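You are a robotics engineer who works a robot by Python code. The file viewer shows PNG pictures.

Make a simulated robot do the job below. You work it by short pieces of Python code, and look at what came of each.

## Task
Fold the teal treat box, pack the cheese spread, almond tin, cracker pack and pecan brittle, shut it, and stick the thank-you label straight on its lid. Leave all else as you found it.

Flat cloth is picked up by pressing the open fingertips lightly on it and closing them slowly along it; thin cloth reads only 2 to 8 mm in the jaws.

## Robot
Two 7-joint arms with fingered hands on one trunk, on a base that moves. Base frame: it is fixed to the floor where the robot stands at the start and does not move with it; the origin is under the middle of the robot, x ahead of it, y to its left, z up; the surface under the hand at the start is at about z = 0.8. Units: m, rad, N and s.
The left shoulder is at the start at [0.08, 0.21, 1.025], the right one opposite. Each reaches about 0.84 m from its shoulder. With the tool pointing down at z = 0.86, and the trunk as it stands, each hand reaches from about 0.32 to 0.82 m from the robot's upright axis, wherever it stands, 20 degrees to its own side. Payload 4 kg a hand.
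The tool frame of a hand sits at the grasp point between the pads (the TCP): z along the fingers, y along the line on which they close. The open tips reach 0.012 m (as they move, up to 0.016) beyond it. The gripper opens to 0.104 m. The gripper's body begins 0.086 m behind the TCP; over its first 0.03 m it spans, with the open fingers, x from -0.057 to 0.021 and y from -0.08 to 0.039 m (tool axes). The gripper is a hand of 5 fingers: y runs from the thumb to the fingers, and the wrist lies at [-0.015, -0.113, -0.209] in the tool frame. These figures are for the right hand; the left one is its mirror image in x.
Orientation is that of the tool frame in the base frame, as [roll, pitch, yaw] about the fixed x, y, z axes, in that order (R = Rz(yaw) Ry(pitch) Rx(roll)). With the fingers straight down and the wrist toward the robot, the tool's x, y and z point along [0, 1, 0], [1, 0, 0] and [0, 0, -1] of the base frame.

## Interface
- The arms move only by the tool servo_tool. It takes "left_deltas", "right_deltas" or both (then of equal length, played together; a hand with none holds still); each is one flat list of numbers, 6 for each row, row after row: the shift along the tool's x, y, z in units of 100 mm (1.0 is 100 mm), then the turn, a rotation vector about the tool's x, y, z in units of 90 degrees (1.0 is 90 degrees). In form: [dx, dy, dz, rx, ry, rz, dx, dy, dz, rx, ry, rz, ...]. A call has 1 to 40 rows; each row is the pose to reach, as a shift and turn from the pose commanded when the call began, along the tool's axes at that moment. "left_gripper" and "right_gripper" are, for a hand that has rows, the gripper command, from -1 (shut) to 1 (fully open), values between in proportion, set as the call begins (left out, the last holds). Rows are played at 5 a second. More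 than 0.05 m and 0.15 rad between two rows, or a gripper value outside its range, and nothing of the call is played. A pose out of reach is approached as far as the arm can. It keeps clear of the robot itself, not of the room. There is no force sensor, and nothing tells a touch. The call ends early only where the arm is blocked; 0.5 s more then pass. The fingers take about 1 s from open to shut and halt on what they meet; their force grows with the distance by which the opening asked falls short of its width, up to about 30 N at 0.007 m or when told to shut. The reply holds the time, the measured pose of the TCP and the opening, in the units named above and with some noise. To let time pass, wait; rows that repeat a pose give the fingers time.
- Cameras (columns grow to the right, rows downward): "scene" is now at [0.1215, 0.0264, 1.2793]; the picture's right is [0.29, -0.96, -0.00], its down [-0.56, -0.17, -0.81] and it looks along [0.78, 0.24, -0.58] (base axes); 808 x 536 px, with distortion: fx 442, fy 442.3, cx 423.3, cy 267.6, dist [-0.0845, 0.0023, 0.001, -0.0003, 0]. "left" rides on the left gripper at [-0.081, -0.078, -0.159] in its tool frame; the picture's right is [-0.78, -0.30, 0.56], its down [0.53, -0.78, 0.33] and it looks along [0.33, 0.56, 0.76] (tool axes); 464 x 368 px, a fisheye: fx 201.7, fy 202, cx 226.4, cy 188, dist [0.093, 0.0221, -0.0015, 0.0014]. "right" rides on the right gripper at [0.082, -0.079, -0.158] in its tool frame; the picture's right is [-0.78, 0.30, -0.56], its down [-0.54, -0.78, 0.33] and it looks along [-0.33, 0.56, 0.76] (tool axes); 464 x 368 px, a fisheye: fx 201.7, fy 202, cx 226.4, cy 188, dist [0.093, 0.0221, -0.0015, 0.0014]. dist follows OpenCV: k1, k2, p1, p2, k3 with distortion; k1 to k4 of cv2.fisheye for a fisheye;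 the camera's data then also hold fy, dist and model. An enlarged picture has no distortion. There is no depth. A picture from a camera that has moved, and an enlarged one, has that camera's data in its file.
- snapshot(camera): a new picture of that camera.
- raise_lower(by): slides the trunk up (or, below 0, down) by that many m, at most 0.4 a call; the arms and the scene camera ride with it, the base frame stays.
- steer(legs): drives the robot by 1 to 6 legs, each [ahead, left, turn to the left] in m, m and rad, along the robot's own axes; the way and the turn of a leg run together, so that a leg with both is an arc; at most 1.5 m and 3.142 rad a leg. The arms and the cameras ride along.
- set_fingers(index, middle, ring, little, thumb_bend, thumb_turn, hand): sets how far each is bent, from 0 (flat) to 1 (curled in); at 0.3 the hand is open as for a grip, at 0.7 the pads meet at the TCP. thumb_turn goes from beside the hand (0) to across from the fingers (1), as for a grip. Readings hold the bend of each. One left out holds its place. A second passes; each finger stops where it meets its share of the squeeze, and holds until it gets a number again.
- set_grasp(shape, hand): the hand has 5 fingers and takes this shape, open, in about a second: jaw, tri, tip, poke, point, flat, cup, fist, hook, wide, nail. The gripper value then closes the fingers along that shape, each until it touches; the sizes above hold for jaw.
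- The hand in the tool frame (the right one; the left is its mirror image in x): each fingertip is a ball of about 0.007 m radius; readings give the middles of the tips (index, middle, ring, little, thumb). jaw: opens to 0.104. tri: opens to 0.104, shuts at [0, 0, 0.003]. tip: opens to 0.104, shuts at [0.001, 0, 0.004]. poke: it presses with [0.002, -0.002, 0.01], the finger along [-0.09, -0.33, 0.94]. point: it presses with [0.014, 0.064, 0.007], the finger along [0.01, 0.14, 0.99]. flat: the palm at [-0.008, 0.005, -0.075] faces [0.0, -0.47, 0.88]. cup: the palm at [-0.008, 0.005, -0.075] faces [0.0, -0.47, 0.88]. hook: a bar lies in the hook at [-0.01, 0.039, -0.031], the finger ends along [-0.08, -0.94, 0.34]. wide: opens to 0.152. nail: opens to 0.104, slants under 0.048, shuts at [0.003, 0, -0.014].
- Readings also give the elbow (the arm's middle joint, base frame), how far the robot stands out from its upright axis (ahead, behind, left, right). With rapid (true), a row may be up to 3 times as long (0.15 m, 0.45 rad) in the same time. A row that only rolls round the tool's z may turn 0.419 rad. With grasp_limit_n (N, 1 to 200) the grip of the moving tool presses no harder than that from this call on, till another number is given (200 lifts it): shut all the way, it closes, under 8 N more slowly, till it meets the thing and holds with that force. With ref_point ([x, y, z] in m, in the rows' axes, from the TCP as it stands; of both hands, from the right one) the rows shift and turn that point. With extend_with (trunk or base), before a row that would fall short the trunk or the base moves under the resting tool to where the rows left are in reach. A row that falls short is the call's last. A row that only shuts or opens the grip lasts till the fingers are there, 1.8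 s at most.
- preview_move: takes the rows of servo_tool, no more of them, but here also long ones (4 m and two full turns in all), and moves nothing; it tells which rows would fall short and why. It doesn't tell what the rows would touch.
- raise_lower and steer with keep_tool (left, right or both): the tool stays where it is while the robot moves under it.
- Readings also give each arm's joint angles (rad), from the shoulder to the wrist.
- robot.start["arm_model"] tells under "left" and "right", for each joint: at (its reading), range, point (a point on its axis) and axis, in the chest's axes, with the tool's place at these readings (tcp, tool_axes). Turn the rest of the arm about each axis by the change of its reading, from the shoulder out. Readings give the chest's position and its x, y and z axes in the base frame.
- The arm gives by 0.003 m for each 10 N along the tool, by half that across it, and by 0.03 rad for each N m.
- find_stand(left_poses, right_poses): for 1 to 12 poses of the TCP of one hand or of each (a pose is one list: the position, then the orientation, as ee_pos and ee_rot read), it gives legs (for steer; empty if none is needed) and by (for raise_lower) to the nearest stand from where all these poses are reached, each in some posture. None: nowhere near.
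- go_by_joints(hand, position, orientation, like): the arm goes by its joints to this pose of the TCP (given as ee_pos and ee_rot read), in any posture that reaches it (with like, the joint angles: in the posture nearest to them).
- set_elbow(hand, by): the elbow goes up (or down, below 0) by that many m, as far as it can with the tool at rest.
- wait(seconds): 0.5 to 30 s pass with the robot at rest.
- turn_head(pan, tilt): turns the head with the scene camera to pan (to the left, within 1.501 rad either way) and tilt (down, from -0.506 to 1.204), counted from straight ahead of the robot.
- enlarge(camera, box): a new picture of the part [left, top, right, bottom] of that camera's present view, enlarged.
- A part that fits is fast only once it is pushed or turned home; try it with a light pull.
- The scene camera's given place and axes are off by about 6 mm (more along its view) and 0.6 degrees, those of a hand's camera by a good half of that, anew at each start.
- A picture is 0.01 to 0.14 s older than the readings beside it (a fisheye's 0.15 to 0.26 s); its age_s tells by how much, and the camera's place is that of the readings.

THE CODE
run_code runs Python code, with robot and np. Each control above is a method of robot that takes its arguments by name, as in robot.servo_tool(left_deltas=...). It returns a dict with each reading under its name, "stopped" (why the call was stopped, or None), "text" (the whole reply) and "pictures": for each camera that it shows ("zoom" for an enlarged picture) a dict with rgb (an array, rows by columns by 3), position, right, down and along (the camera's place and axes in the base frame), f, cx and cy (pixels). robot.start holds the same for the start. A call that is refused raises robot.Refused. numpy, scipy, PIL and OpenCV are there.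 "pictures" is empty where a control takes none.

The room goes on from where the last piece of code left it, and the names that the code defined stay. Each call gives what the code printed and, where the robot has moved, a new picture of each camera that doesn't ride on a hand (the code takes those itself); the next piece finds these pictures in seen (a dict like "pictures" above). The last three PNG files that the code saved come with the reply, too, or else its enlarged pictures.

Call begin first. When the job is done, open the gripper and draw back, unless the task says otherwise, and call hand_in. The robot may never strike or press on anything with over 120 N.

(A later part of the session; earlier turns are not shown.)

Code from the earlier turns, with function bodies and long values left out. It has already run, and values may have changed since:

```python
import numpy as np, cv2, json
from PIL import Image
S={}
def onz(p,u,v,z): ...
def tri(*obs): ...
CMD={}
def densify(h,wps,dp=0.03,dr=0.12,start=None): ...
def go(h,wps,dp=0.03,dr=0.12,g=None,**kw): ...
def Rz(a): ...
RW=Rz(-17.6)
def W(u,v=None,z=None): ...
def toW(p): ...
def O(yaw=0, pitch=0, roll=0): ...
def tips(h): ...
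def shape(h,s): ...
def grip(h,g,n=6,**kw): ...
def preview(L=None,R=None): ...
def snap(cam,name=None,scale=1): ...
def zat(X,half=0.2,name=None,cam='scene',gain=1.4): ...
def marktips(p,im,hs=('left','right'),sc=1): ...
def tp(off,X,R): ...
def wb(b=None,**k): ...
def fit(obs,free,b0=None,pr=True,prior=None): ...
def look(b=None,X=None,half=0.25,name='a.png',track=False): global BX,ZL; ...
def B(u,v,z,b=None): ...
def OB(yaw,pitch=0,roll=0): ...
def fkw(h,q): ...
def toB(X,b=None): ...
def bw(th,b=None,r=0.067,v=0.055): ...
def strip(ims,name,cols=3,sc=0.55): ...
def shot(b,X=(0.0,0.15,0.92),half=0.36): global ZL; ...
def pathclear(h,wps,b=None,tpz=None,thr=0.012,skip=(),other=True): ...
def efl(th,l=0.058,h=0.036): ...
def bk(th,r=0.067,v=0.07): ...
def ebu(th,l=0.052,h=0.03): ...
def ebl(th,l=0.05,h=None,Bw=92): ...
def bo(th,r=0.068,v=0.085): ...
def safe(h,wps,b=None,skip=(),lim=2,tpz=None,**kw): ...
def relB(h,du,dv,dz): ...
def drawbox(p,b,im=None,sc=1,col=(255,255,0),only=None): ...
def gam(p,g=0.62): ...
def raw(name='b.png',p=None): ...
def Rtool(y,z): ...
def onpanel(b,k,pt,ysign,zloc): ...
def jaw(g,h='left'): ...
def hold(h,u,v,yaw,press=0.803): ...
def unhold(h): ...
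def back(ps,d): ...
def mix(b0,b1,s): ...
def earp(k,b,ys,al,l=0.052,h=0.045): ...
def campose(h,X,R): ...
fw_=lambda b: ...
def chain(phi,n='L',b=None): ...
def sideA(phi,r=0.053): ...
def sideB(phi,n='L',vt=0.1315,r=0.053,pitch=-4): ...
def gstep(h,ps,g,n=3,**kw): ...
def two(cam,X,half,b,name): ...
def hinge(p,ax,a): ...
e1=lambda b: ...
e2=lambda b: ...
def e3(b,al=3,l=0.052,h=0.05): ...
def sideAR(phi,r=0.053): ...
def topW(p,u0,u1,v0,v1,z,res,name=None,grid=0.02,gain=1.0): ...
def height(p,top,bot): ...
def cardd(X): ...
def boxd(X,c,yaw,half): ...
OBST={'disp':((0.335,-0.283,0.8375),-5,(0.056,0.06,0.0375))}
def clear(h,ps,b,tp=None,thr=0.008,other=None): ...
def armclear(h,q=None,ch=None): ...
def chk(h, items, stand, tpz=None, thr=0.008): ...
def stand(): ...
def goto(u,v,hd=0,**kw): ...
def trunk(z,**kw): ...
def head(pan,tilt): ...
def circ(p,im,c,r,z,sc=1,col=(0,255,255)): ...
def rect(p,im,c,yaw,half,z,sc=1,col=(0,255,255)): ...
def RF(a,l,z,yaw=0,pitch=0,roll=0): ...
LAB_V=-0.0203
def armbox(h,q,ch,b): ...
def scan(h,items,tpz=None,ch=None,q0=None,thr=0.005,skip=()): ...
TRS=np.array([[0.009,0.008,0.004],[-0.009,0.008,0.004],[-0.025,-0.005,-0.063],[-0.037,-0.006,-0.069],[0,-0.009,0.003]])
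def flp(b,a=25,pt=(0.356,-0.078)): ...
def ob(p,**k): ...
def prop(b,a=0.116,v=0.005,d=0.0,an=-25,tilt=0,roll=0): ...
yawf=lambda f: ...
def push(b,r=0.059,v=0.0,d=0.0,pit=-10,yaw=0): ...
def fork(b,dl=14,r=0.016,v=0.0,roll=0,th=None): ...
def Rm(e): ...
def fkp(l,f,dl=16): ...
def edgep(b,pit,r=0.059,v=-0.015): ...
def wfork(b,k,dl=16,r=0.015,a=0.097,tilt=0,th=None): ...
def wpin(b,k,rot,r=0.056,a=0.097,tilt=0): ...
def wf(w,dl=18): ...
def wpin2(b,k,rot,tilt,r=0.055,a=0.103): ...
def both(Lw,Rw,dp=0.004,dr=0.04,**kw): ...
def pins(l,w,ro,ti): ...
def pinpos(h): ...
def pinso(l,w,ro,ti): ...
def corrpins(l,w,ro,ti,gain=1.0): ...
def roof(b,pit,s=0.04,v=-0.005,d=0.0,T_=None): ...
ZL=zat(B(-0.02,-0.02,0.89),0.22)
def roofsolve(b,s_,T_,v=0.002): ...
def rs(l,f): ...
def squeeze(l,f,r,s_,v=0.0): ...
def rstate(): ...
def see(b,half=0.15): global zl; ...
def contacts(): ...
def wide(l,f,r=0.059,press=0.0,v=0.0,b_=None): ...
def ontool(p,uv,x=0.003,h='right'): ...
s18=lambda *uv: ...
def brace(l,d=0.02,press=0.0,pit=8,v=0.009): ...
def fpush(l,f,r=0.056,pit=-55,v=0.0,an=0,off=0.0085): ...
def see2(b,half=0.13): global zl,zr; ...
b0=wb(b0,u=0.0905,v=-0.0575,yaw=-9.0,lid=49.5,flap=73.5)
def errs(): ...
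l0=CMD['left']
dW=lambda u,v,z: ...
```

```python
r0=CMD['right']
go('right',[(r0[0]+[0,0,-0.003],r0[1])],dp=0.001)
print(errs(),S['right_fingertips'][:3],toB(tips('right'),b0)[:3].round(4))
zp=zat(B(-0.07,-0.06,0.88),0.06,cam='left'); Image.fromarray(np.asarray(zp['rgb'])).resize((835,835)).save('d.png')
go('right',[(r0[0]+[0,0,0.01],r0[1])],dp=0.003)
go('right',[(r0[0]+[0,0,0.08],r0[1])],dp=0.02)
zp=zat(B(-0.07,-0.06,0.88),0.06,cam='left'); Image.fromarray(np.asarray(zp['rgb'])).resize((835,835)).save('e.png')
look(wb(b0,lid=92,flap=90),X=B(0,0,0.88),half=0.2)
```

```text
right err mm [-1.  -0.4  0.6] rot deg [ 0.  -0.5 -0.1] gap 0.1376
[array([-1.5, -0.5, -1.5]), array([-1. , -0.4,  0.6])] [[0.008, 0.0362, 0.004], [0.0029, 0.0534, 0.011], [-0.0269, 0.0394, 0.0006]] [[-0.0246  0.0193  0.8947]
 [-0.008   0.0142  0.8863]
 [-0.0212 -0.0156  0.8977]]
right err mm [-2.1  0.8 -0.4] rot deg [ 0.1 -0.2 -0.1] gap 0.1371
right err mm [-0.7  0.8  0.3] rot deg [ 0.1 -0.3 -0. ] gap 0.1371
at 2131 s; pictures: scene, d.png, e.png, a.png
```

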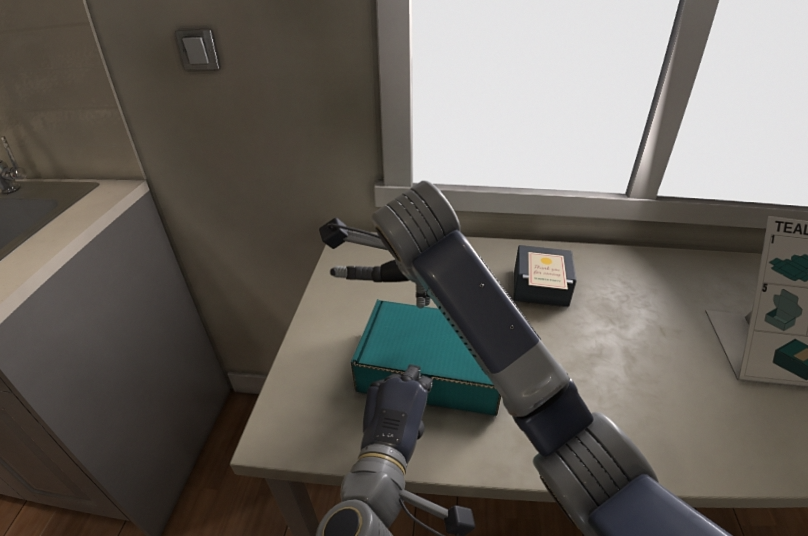

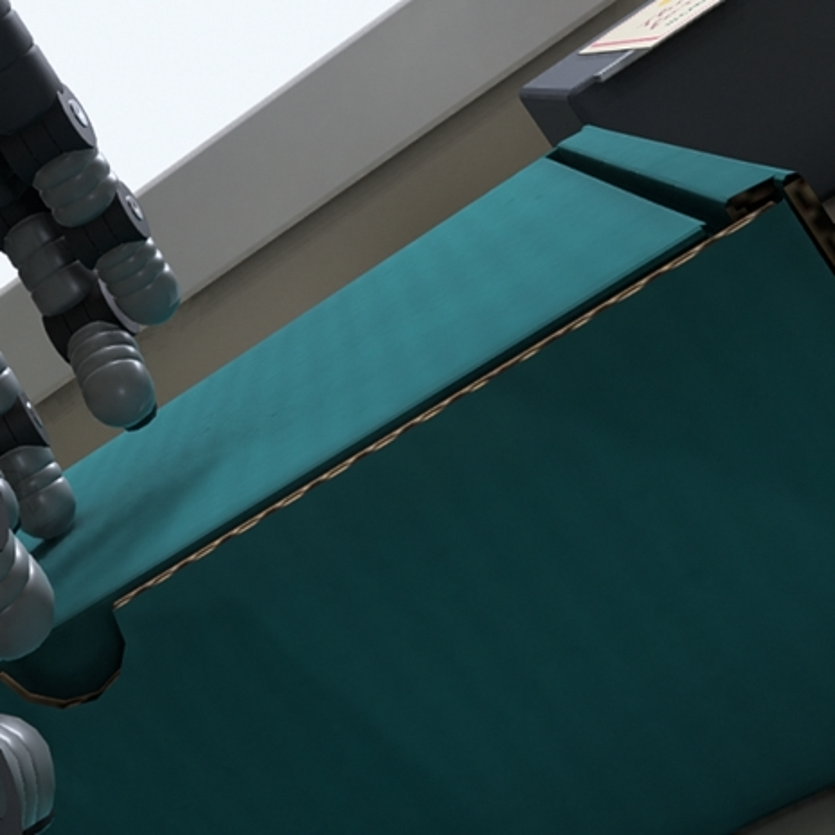

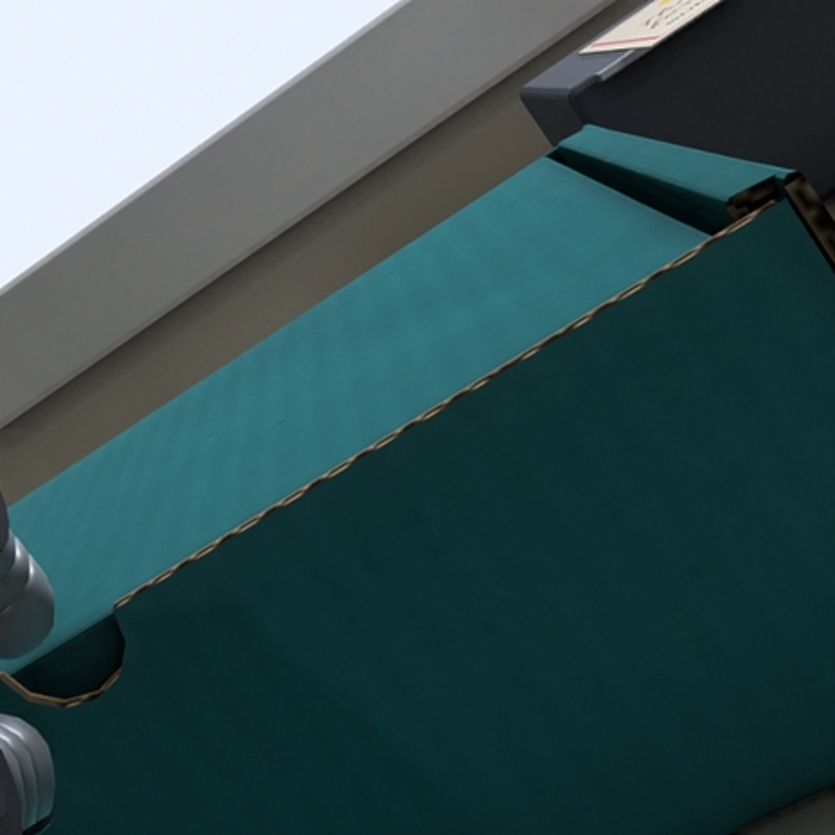

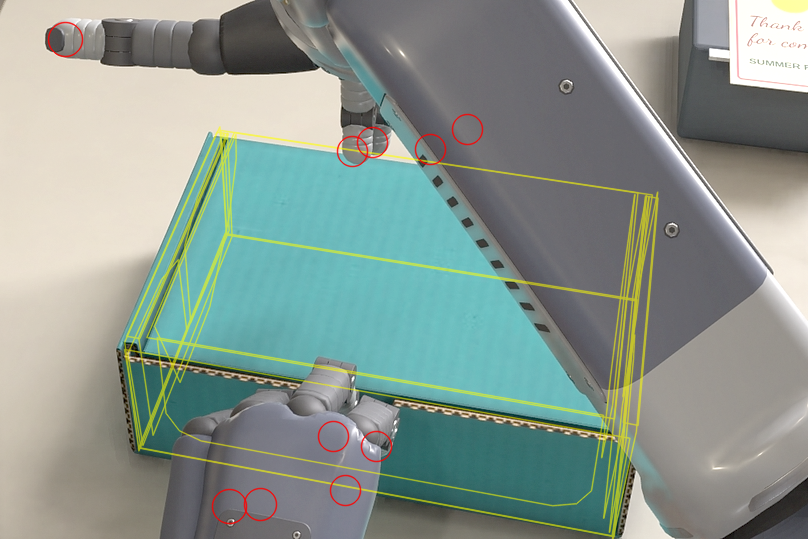

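```python
BX=wb(b0,lid=93,flap=89)
shape('right','tri'); print(S['right_fingertips'])
safe('left',[(W(B(-0.17,0.05,0.95)),OB(-10,-45)),(W(-0.14,0.22,1.0),O(-20,-25))])
safe('right',[(W(-0.05,-0.30,1.05),O(0,-10))])
look(BX,X=B(0,0,0.88),half=0.2)
zd=zat(np.array([0.32,-0.29,0.87]),0.10,'b.png',cam='scene')
print(OBST)
```

```text
[[0.0084, 0.058, 0.0032], [-0.0094, 0.0589, 0.0038], [-0.0236, -0.007, -0.0543], [-0.0362, -0.0092, -0.0598], [-0.0002, -0.0591, 0.0018]]
clear {'m-other.t': (18, 1)}
left err mm [-0.4 -0.4  1.3] rot deg [-0.1 -0.   0.2] gap 0.0031
right err mm [ 0.3 -1.  -1.9] rot deg [-0.1  0.1 -0. ] gap 0.1036
{'disp': ((0.335, -0.283, 0.8375), -5, (0.056, 0.06, 0.0375)), 'gusset': ((0.2, -0.73, 0.88), 0, (0.04, 0.003, 0.08))}
at 2140 s; pictures: scene, a.png, b.png
```

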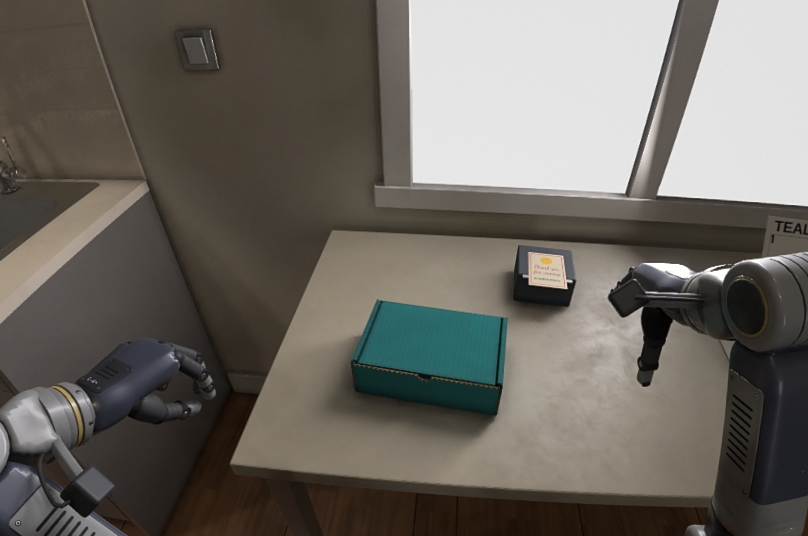

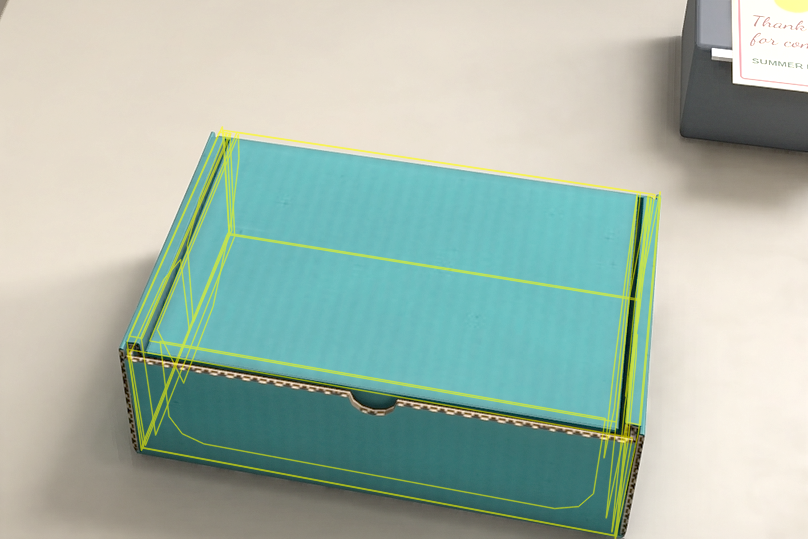

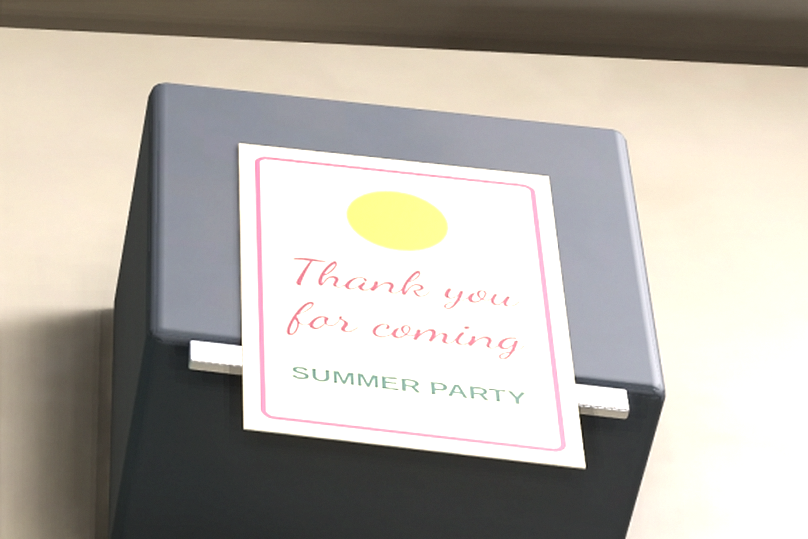

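```python
safe('right',[(W(-0.20,-0.30,0.95),O(0,-20))])
head(-0.75,0.45)
zc=zat(np.array([0.13,-0.84,0.93]),0.26,'a.png',gain=1.2)
zc2=zat(np.array([0.09,-0.86,0.86]),0.16,'b.png',gain=1.2)
```

```text
Traceback (most recent call last):
  File "code239", line 1, in <module>
    safe('right',[(W(-0.20,-0.30,0.95),O(0,-20))])
    ~~~~^^^^^^^^^^^^^^^^^^^^^^^^^^^^^^^^^^^^^^^^^^
  File "code69", line 8, in safe
    if not t.startswith('every'): raise RuntimeError(t)
                                  ^^^^^^^^^^^^^^^^^^^^^
RuntimeError: right hand would fall short: row 6, 7 (row 6: the arm would meet the robot's body; short by 0.026 m and 0.017 rad; the last pose is in reach with the trunk moved by 0.05 m; with extend_with the robot looks for a place from which the rows are in reach)
right fingertips at the last pose, as now bent (base frame): [[0.646, -0.044, 0.967], [0.642, -0.062, 0.967], [0.559, -0.051, 0.999], [0.552, -0.062, 1.005], [0.538, -0.019, 0.928]]
at 2140 s; pictures: scene
```

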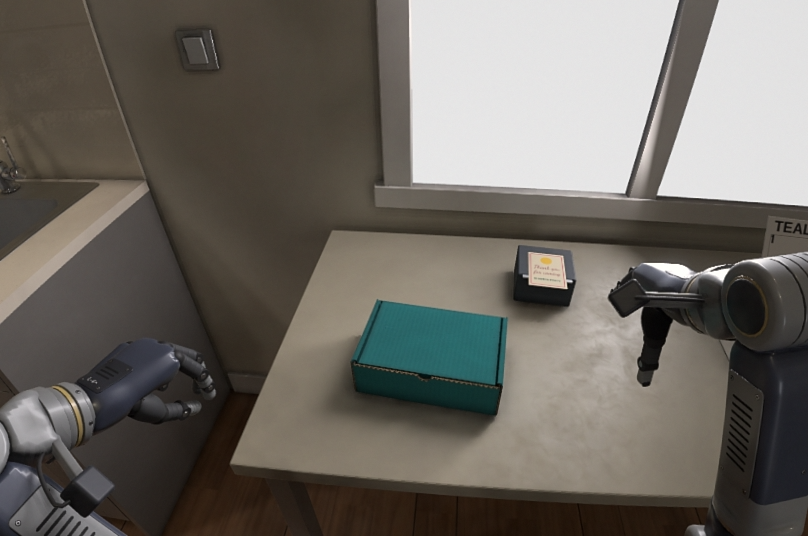

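```python
safe('right',[(W(0.05,-0.31,0.92),O(0,-60))])
head(-0.75,0.45)
zc=zat(np.array([0.13,-0.84,0.93]),0.26,'a.png',gain=1.2)
zc2=zat(np.array([0.09,-0.86,0.86]),0.16,'b.png',gain=1.2)
snap('right','c.png',2);
```

```text
right err mm [ 2.5  0.9 -0.2] rot deg [-0.1  0.3 -0.2] gap 0.1035
at 2144 s; pictures: scene, a.png, b.png, c.png
```

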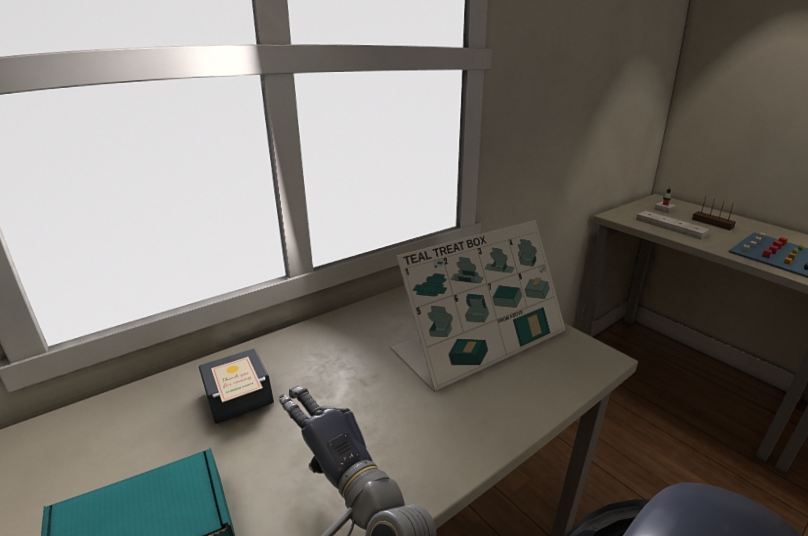

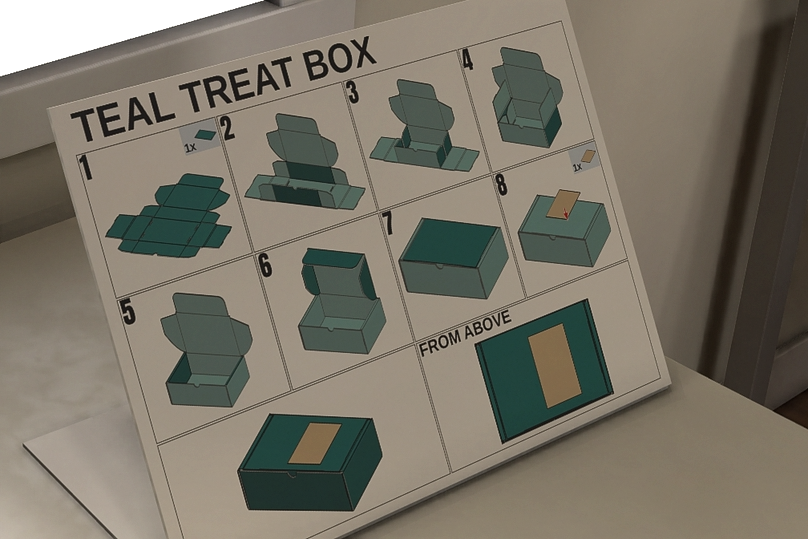

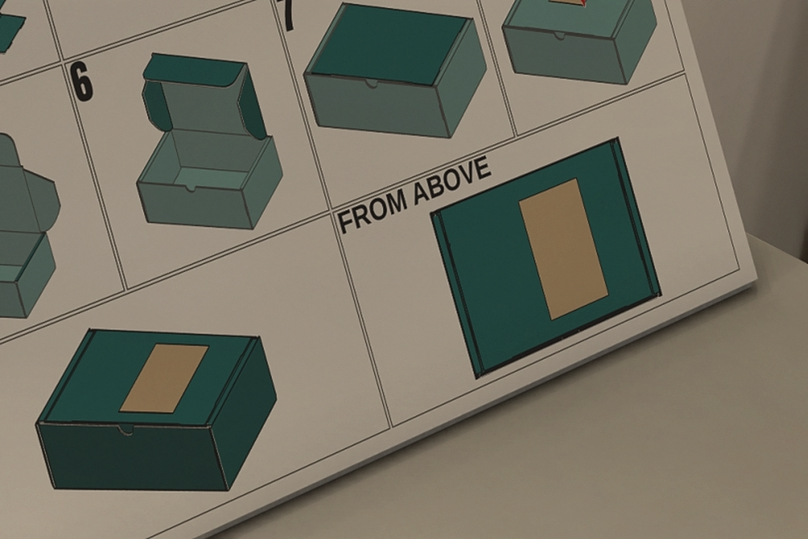

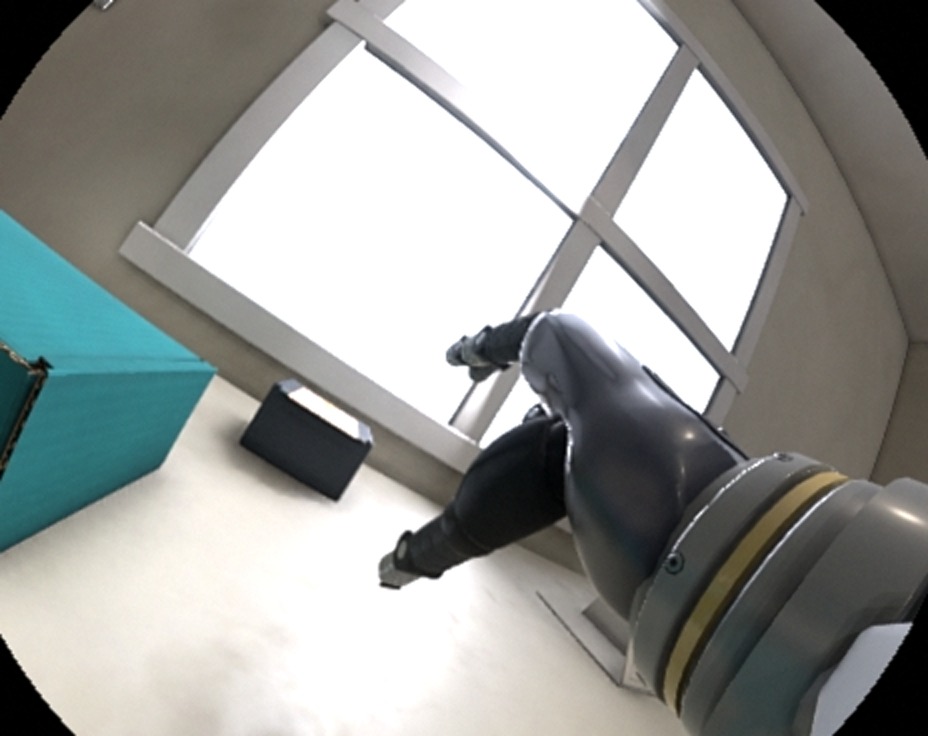

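```python
src=np.float32([(431,212),(618,138),(661,295),(477,378)]); dst=np.float32([(0.079,0.1225),(0.079,-0.1225),(-0.079,-0.1225),(-0.079,0.1225)])
Hh_=cv2.getPerspectiveTransform(src,dst); print(cv2.perspectiveTransform(np.float32([[(519,200),(577,178),(608,296),(552,321)]]),Hh_).round(4))
safe('right',[(W(0.05,-0.31,1.0),O(0,-40))])
goto(-0.47,-0.10,3); head(-0.1,0.62)
grip('right',-0.2)
safe('right',[(W(0.17,-0.36,0.99),O(-7,-35))])
zs=zat(np.array([0.31,-0.285,0.87]),0.10,'a.png',cam='scene',gain=1.0)
zr=zat(np.array([0.31,-0.285,0.87]),0.09,'b.png',cam='right',gain=1.0); print(zr['rgb'].shape)
```

```text
[[[ 0.059   0.0181]
  [ 0.0578 -0.0584]
  [-0.0587 -0.0567]
  [-0.0589  0.0185]]]
right err mm [0.  0.2 0.2] rot deg [-0.2  0.1 -0. ] gap 0.1035
None [] (array([-0.47 , -0.1  ,  1.181]), 3.0)
right err mm [-0.2  1.8 -2.5] rot deg [-0.2  0.2 -0. ] gap 0.0404
(464, 464, 3)
at 2153 s; pictures: scene, a.png, b.png
```

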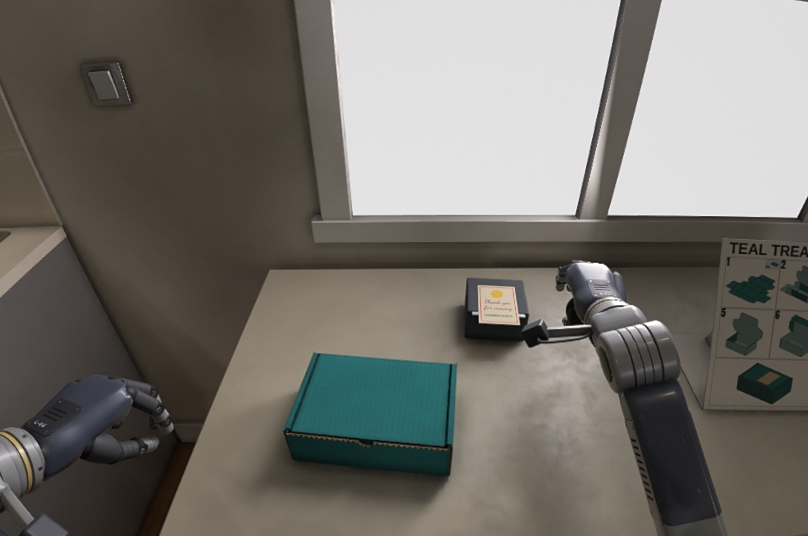

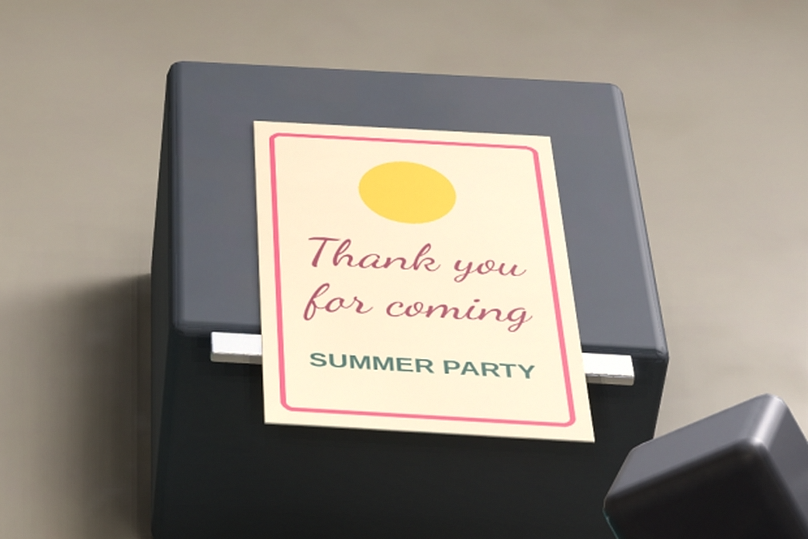

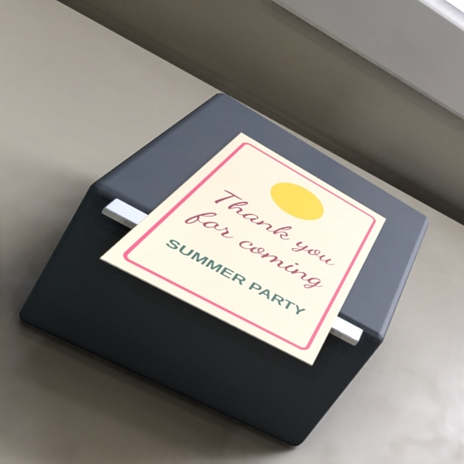

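```python
zr1=zr; zs1=zs
safe('right',[(W(0.27,-0.38,0.99),O(-7,-15))])
zr2=zat(np.array([0.31,-0.285,0.87]),0.09,cam='right',gain=1.0); Image.fromarray(np.asarray(zr2['rgb'])).resize((928,928),Image.BICUBIC).save('a.png')
safe('right',[(W(0.19,-0.40,0.96),O(0,-35)),(W(0.22,-0.42,0.90),O(20,-48))])
zr3=zat(np.array([0.31,-0.285,0.87]),0.09,cam='right',gain=1.0); Image.fromarray(np.asarray(zr3['rgb'])).resize((928,928),Image.BICUBIC).save('b.png')
Image.fromarray(np.asarray(zr1['rgb'])).resize((928,928),Image.BICUBIC).save('c.png')
```

```text
right err mm [-2.3  0.3 -0.4] rot deg [-0.2  0.1 -0. ] gap 0.0404
right err mm [-0.7 -0.7 -0.7] rot deg [ 0.   0.1 -0. ] gap 0.0406
at 2157 s; pictures: scene, a.png, b.png, c.png
```

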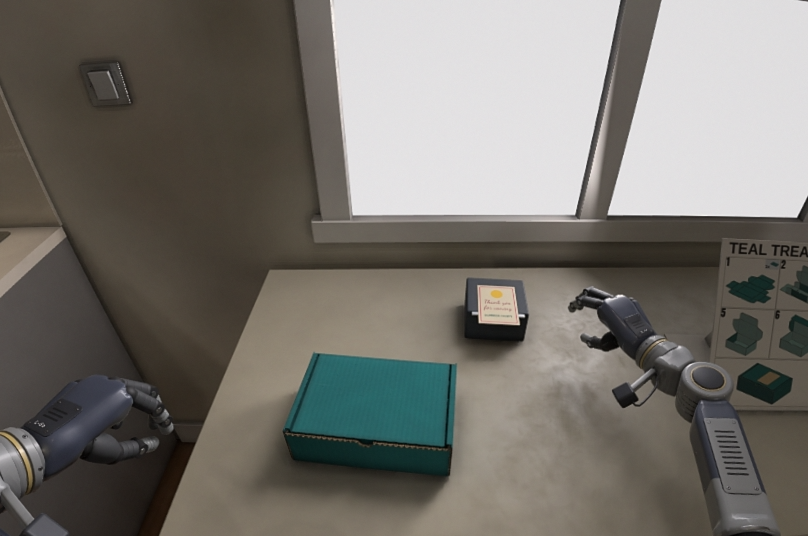

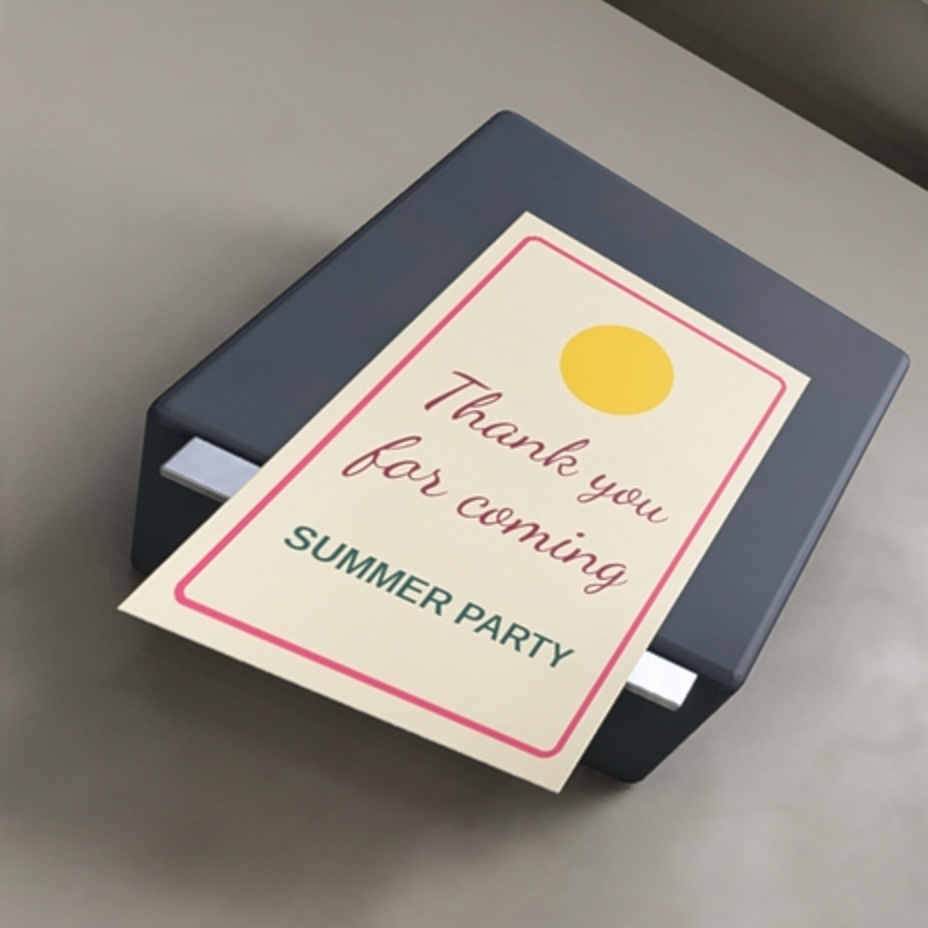

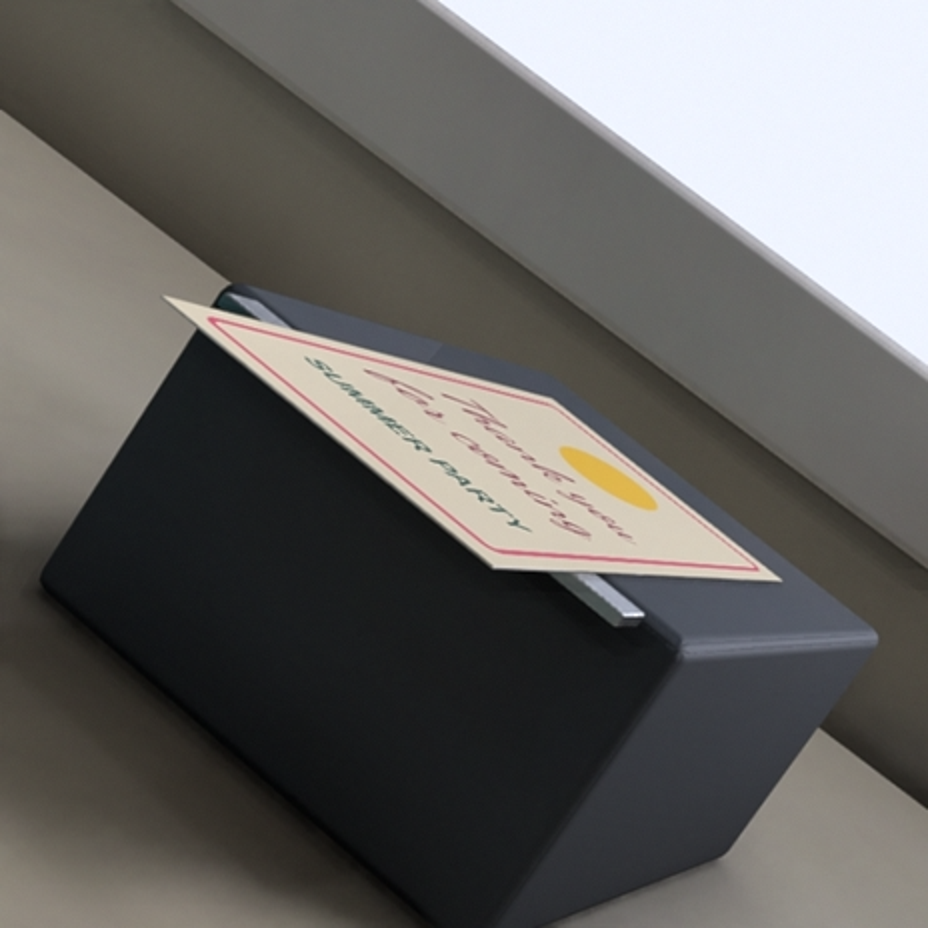

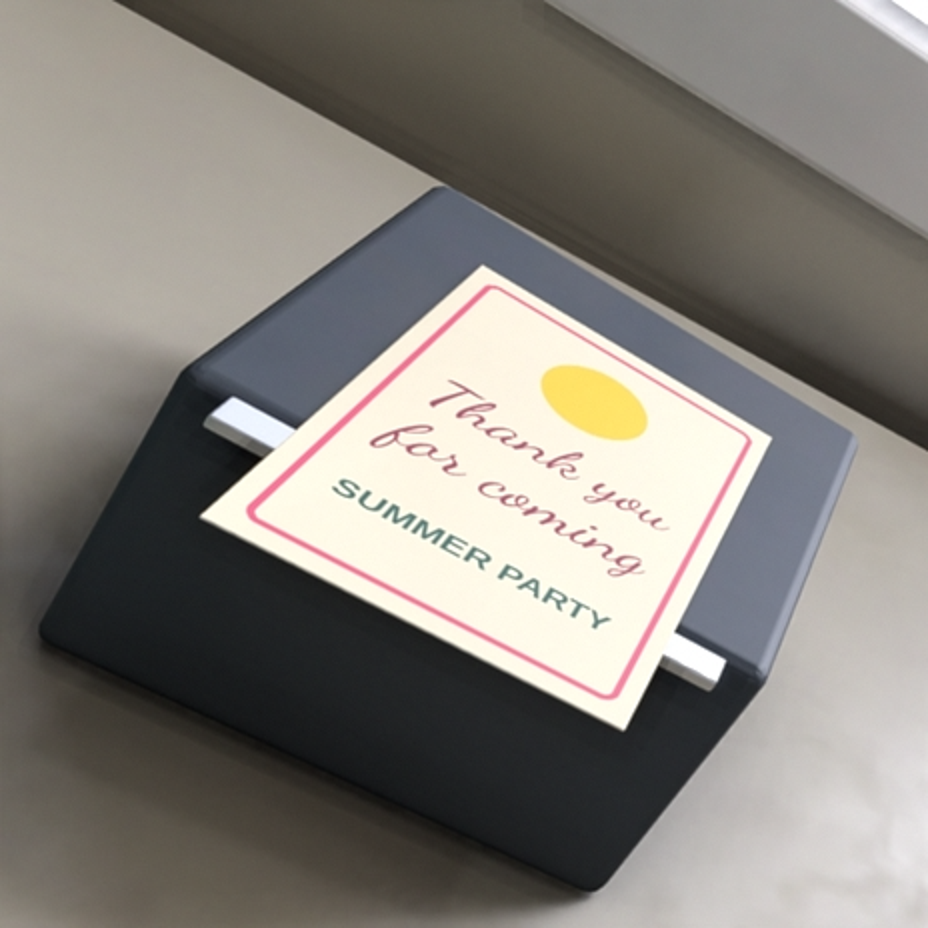

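```python
h2=lambda p,u,v:(p,(u+0.5)/2-0.5,(v+0.5)/2-0.5)
PT={'NL':[(200,517),(117,608),(163,296),(265,423)],'NR':[(625,731),(558,793),(494,568),(595,442)],'FR':[(772,438),(811,378),(781,581),(550,137)],'FL':[(483,265),(526,211),(552,398),(253,121)],
    'barR':[(714,683),(683,704),(622,617),(633,377)],'barL':[(204,421),(161,469),None,(211,355)],'botR':[(597,891),(636,782),None,None],'botL':[(40,637),(133,569),(41,583),None]}
LP={}
for k,v in PT.items():
    o_=[h2(p,*uv) for p,uv in zip((zr1,zr2,zr3),v[:3]) if uv]
    X,res=tri(*o_); LP[k]=toW(X); print(k,LP[k].round(4),res, (toW(onz(zs1,*v[3],X[2])).round(4) if v[3] else ''))
ax=(LP['FL']+LP['FR']-LP['NL']-LP['NR'])/2; wd=(LP['NL']+LP['FL']-LP['NR']-LP['FR'])/2
print(np.linalg.norm(ax),np.linalg.norm(wd),np.degrees(np.arctan2(ax[1],ax[0])),np.degrees(np.arctan2(-wd[0],wd[1])))
N0=(LP['NL']+LP['NR'])/2; print('overhang',((LP['barL']+LP['barR'])/2-N0)@ax/np.linalg.norm(ax),((LP['botL']+LP['botR'])/2-N0)@ax/np.linalg.norm(ax))
print(S['right_fingertips'],TRS)
```

```text
NL [ 0.2496 -0.2432  0.8768] [0.0011, 0.0008, 0.0004] [ 0.2497 -0.2409  0.8768]
NR [ 0.2405 -0.3189  0.8764] [0.001, 0.0008, 0.0003] [ 0.2407 -0.3162  0.8764]
FR [ 0.3535 -0.3323  0.8773] [0.0013, 0.0008, 0.0009] [ 0.3528 -0.3299  0.8773]
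FL [ 0.3624 -0.2569  0.8778] [0.0013, 0.0009, 0.0009] [ 0.3616 -0.2545  0.8778]
barR [ 0.2639 -0.3335  0.8751] [0.0008, 0.0006, 0.0007] [ 0.2639 -0.3308  0.8751]
barL [ 0.2762 -0.2342  0.8738] [0.0008, 0.0008] [ 0.2769 -0.2323  0.8738]
botR [ 0.272  -0.3434  0.8028] [0.0011, 0.0011] 
botL [ 0.2855 -0.227   0.8028] [0.001, 0.0008, 0.0004] 
0.11372875008874592 0.0761285171107953 -6.866667852133628 -6.803311221359867
overhang 0.0251190221729409 0.033300860005021485
[[0.0089, 0.0271, 0.0042], [-0.01, 0.0274, 0.0036], [-0.025, -0.0074, -0.0549], [-0.0373, -0.008, -0.0606], [0.0001, -0.0278, 0.0029]] [[ 0.009  0.008  0.004]
 [-0.009  0.008  0.004]
 [-0.025 -0.005 -0.063]
 [-0.037 -0.006 -0.069]
 [ 0.    -0.009  0.003]]
at 2157 s; pictures: none, as the robot has not moved
```

```python
OBST['disp']=((0.331,-0.291,0.8375),-6.85,(0.056,0.06,0.0375))
LY=-6.85; LA=Rz(LY)@np.array([1,0,0.]); N0=np.array([0.2450,-0.2805,0.8760])
def lpick(pit=-62,a=0.010,dz=0.003): return (W(N0+LA*a+[0,0,dz]),O(LY,pit))
for dv in (0,0.04,0.06):
    print(dv,clear('right',lpick(),wb(BX,v=BX['v']+dv),None,0.03,None))
look(BX,X=B(0,0,0.88),half=0.2)
```

```text
0 {'cam-lid': -22, 'cam-eBR': -16, 'cam-eFR': -9, 'cam-sR': -26, 'cam-aR': -25, 'cam-bR': -25, 'cam-wR': -22, 'm-disp': 20, 't-disp': 23, 'i-disp': 19}
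0.04 {'cam-lid': 18, 'cam-eBR': 12, 'cam-eFR': 17, 'cam-sR': 6, 'cam-aR': 8, 'cam-bR': 15, 'cam-wR': 18, 'm-disp': 20, 't-disp': 23, 'i-disp': 19}
0.06 {'cam-sR': 26, 'cam-aR': 27, 'm-disp': 20, 't-disp': 23, 'i-disp': 19}
at 2157 s; pictures: a.png
```

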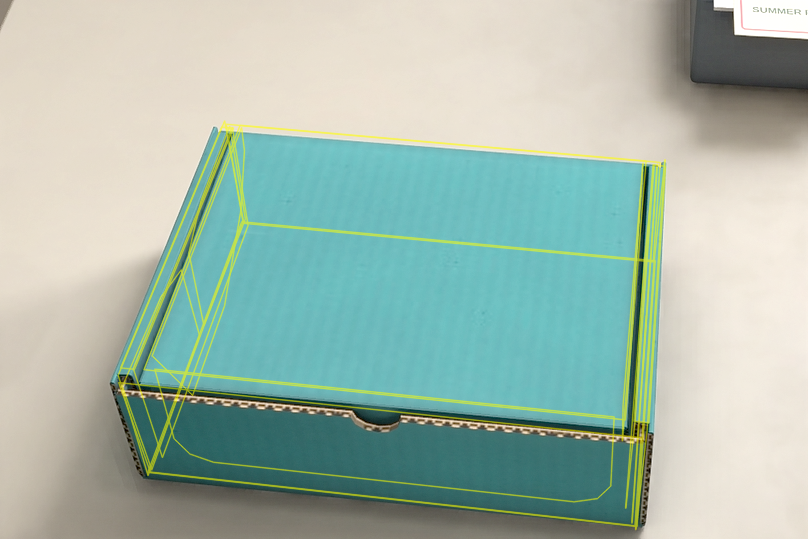

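```python
grip('right',-0.9)
Tc=np.array(S['right_fingertips'])[:2].mean(0)
pp_=lambda v,z=0.845: tp(Tc,B(0.008,v,z),OB(85,-30))
safe('right',[(W(0.12,-0.36,0.93),O(35,-38)),pp_(-0.20,0.88),pp_(-0.145)],dp=0.02)
go('right',[pp_(-0.13+0.065)],dp=0.004)
go('right',[pp_(-0.13)],dp=0.015)
BX=wb(BX,u=BX['u']+0.065*np.sin(np.radians(9)),v=BX['v']+0.064)
look(BX,X=B(0,0,0.88),half=0.2)
```

```text
clear {'m-eBR': (10, 23), 'm-sR': (3, 23), 'i-sR': (8, 23), 'm-aR': (4, 23), 'i-aR': (9, 23), 'm-bR': (11, 23)}
right err mm [ 0.1  0.3 -0.2] rot deg [ 0.  -0.1  0.2] gap 0.005
right err mm [-1.6  1.5  0.4] rot deg [ 0.2 -0.2 -0. ] gap 0.0058
right err mm [ 0.2  1.  -0.7] rot deg [ 0.2 -0.2  0.2] gap 0.006
at 2170 s; pictures: scene, a.png
```

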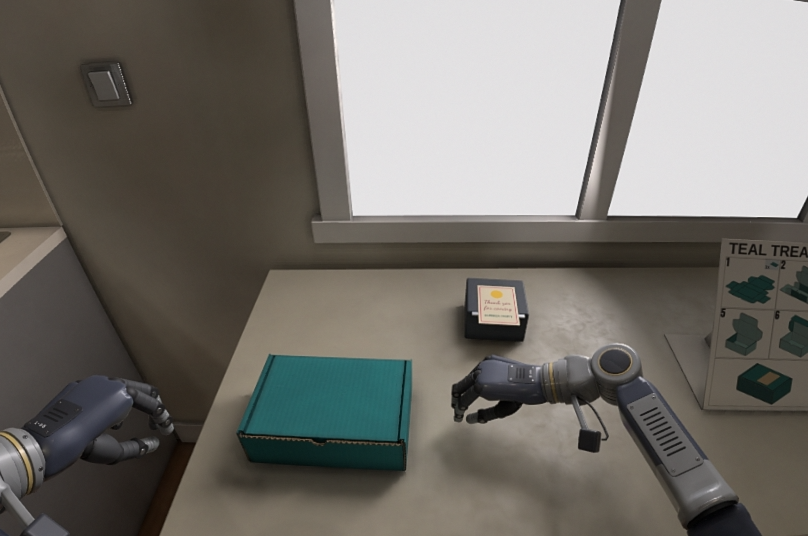

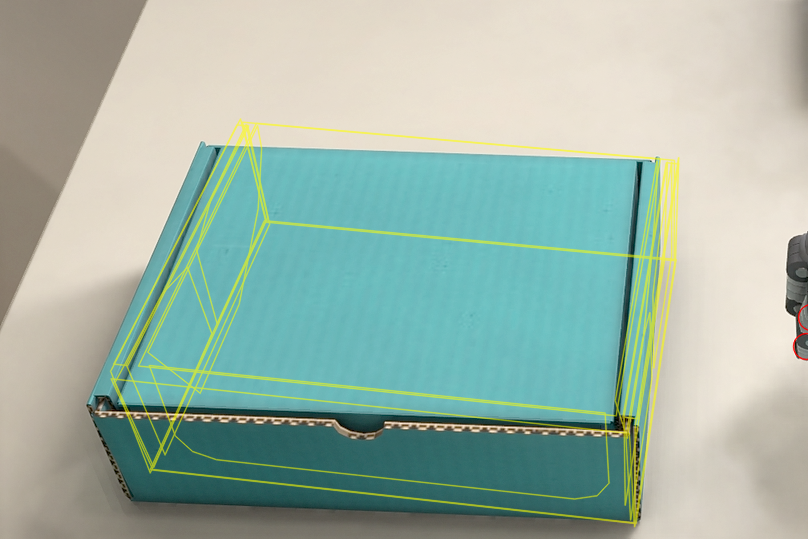

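```python
obs=ob(ZL,FtL=(92,411),FtR=(634,434),nL=(335,422),nR=(385,424),Fbot=(380,514),hinge=(430,153),hinge_=(250,148),hinge__=(620,158),Ftop=(200,416),Ftop_=(520,430))
BX=fit(obs,['u','v','yaw','F'],wb(BX,B=90,lid=91))
grip('right',-0.4); print(S['right_fingertips'])
pre=lpick(a=-0.025)
print(preview(R=densify('right',[(W(0.15,-0.33,0.90),O(30,-45)),lpick(a=-0.06,dz=0.01),pre,lpick()],0.03,0.12))[:200])
safe('right',[(W(0.15,-0.33,0.90),O(30,-45)),lpick(a=-0.06,dz=0.01),pre],dp=0.015)
print(toW(S['right_elbow']),S['right_joint angles'])
def seelab(X,half=0.06,hs=0.10):
    global zr,zs
    zr=zat(X,half,cam='right',gain=1.1); Image.fromarray(marktips(zr,cv2.resize(np.asarray(zr['rgb']),None,fx=2,fy=2,interpolation=cv2.INTER_CUBIC),sc=2)).save('b.png')
    zs=zat(X,hs,'a.png',cam='scene',gain=1.1)
seelab(N0+[0.01,0,0])
```

```text
{'u': 0.0944, 'v': 0.0131, 'yaw': -4.9386, 'F': 87.4188} res [ 3.  1. -5. -0.  1. -0. -1. -0. -1.  0.  2. -1. -1.  1.]
[[0.0089, 0.0233, 0.0039], [-0.0085, 0.0222, 0.0042], [-0.025, -0.0074, -0.0549], [-0.0361, -0.0074, -0.0622], [0.0001, -0.0248, 0.0036]]
every row is in reach
right fingertips at the last pose, as now bent (base frame): [[1.046, -0.154, 0.897], [1.039, -0.169, 0.897], [0.972, -0.157, 0.898], [0.961, -0.165, 0.901], [1.022, -0.153, 0.85
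right err mm [ 0.3  0.3 -0.3] rot deg [-0.   0.1 -0. ] gap 0.0311
[-0.2829 -0.14    0.9502] [-0.883, 0.693, 1.588, 1.194, 1.84, -0.534, -2.594]
at 2179 s; pictures: scene, b.png, a.png
```

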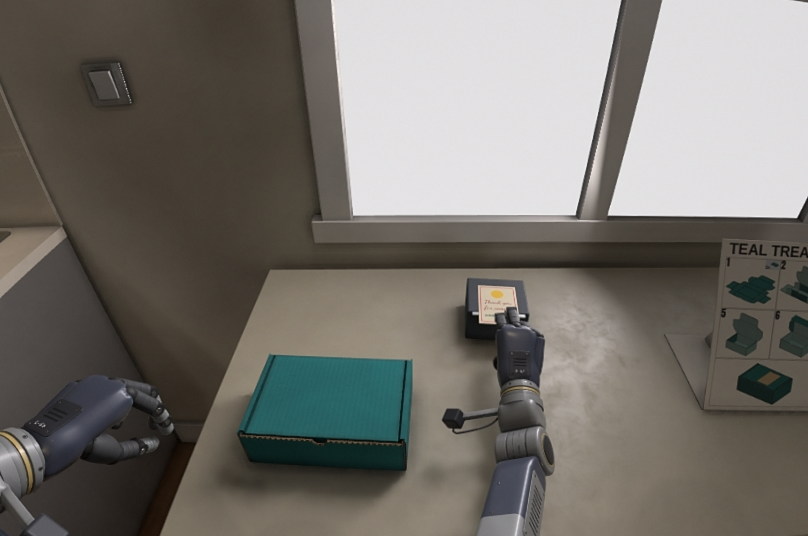

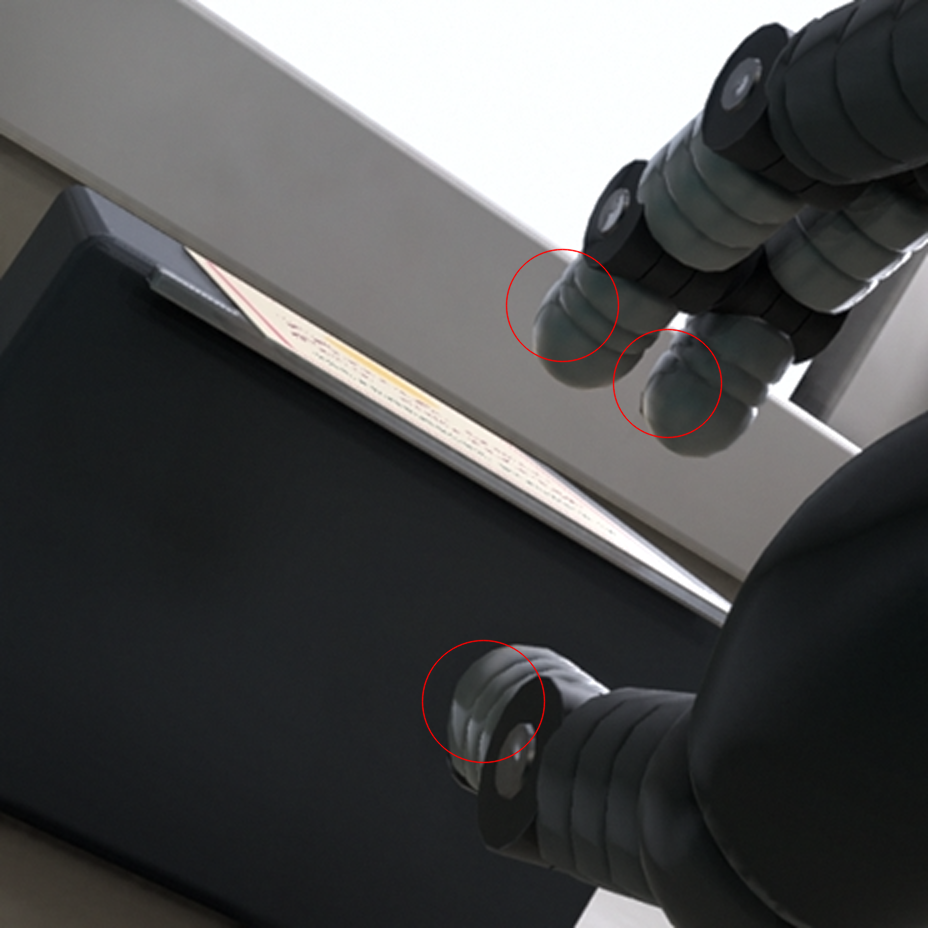

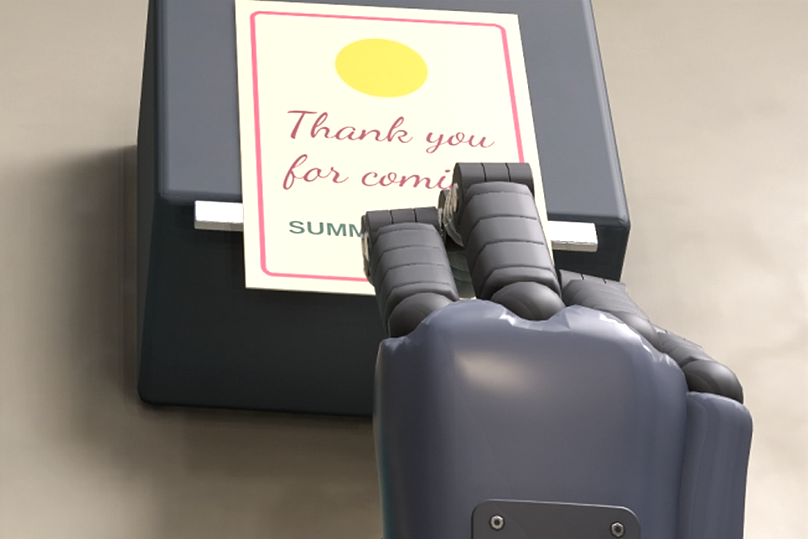

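```python
N0=np.array([0.2455,-0.2775,0.8762])
def lplace(z,pit=-62,du=0,dv=0,dy=0): return (W(B(-0.047+du,LAB_V+dv,z)),OB(dy,pit))
way=[lpick(),lpick(pit=-45,a=0.03,dz=0.07),(W(0.20,-0.25,1.0),O(-6,-55)),lplace(0.98),lplace(0.91),lplace(0.90,-70)]
print(preview(R=densify('right',way,0.04,0.14))[:400])
chk('right',[(str(i),p) for i,p in enumerate(way)],(-0.47,-0.10,1.181,3))
```

```text
every row is in reach
right fingertips at the last pose, as now bent (base frame): [[0.929, 0.177, 0.92], [0.922, 0.161, 0.92], [0.855, 0.17, 0.912], [0.845, 0.163, 0.913], [0.91, 0.175, 0.876]]
0 ik 0.000 [-0.3  0.4  0.5  1.   0.1  0.3 -0.3] elb [-0.28 -0.25  0.9 ] {'card': 0.318, 'table': 0.022} {}
1 ik 0.000 [-0.4  0.6  0.6  1.3 -0.3 -0.4 -0.1] elb [-0.24 -0.22  0.93] {'card': 0.336, 'table': 0.103} {}
2 ik 0.000 [-0.4  0.4  0.3  1.6 -0.6 -0.4  0.5] elb [-0.31 -0.26  0.89] {'card': 0.393, 'table': 0.108} {}
3 ik 0.000 [-0.4  0.4 -0.8  1.5 -1.4 -1.3  1.4] elb [-0.28 -0.27  0.9 ] {'card': 0.461, 'table': 0.123} {}
4 ik 0.000 [-0.1  0.6 -1.4  1.3 -1.2 -1.5  1.7] elb [-0.22 -0.3   0.93] {'card': 0.41, 'table': 0.075} {'t-F': -3, 't-lid': -3, 't-flap': -1}
5 ik 0.000 [-0.2  0.7 -1.6  1.2 -1.1 -1.7  1.9] elb [-0.18 -0.28  0.96] {'card': 0.403, 'table': 0.041} {'t-F': -10, 't-lid': -5, 't-flap': -8}
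at 2179 s; pictures: scene
```

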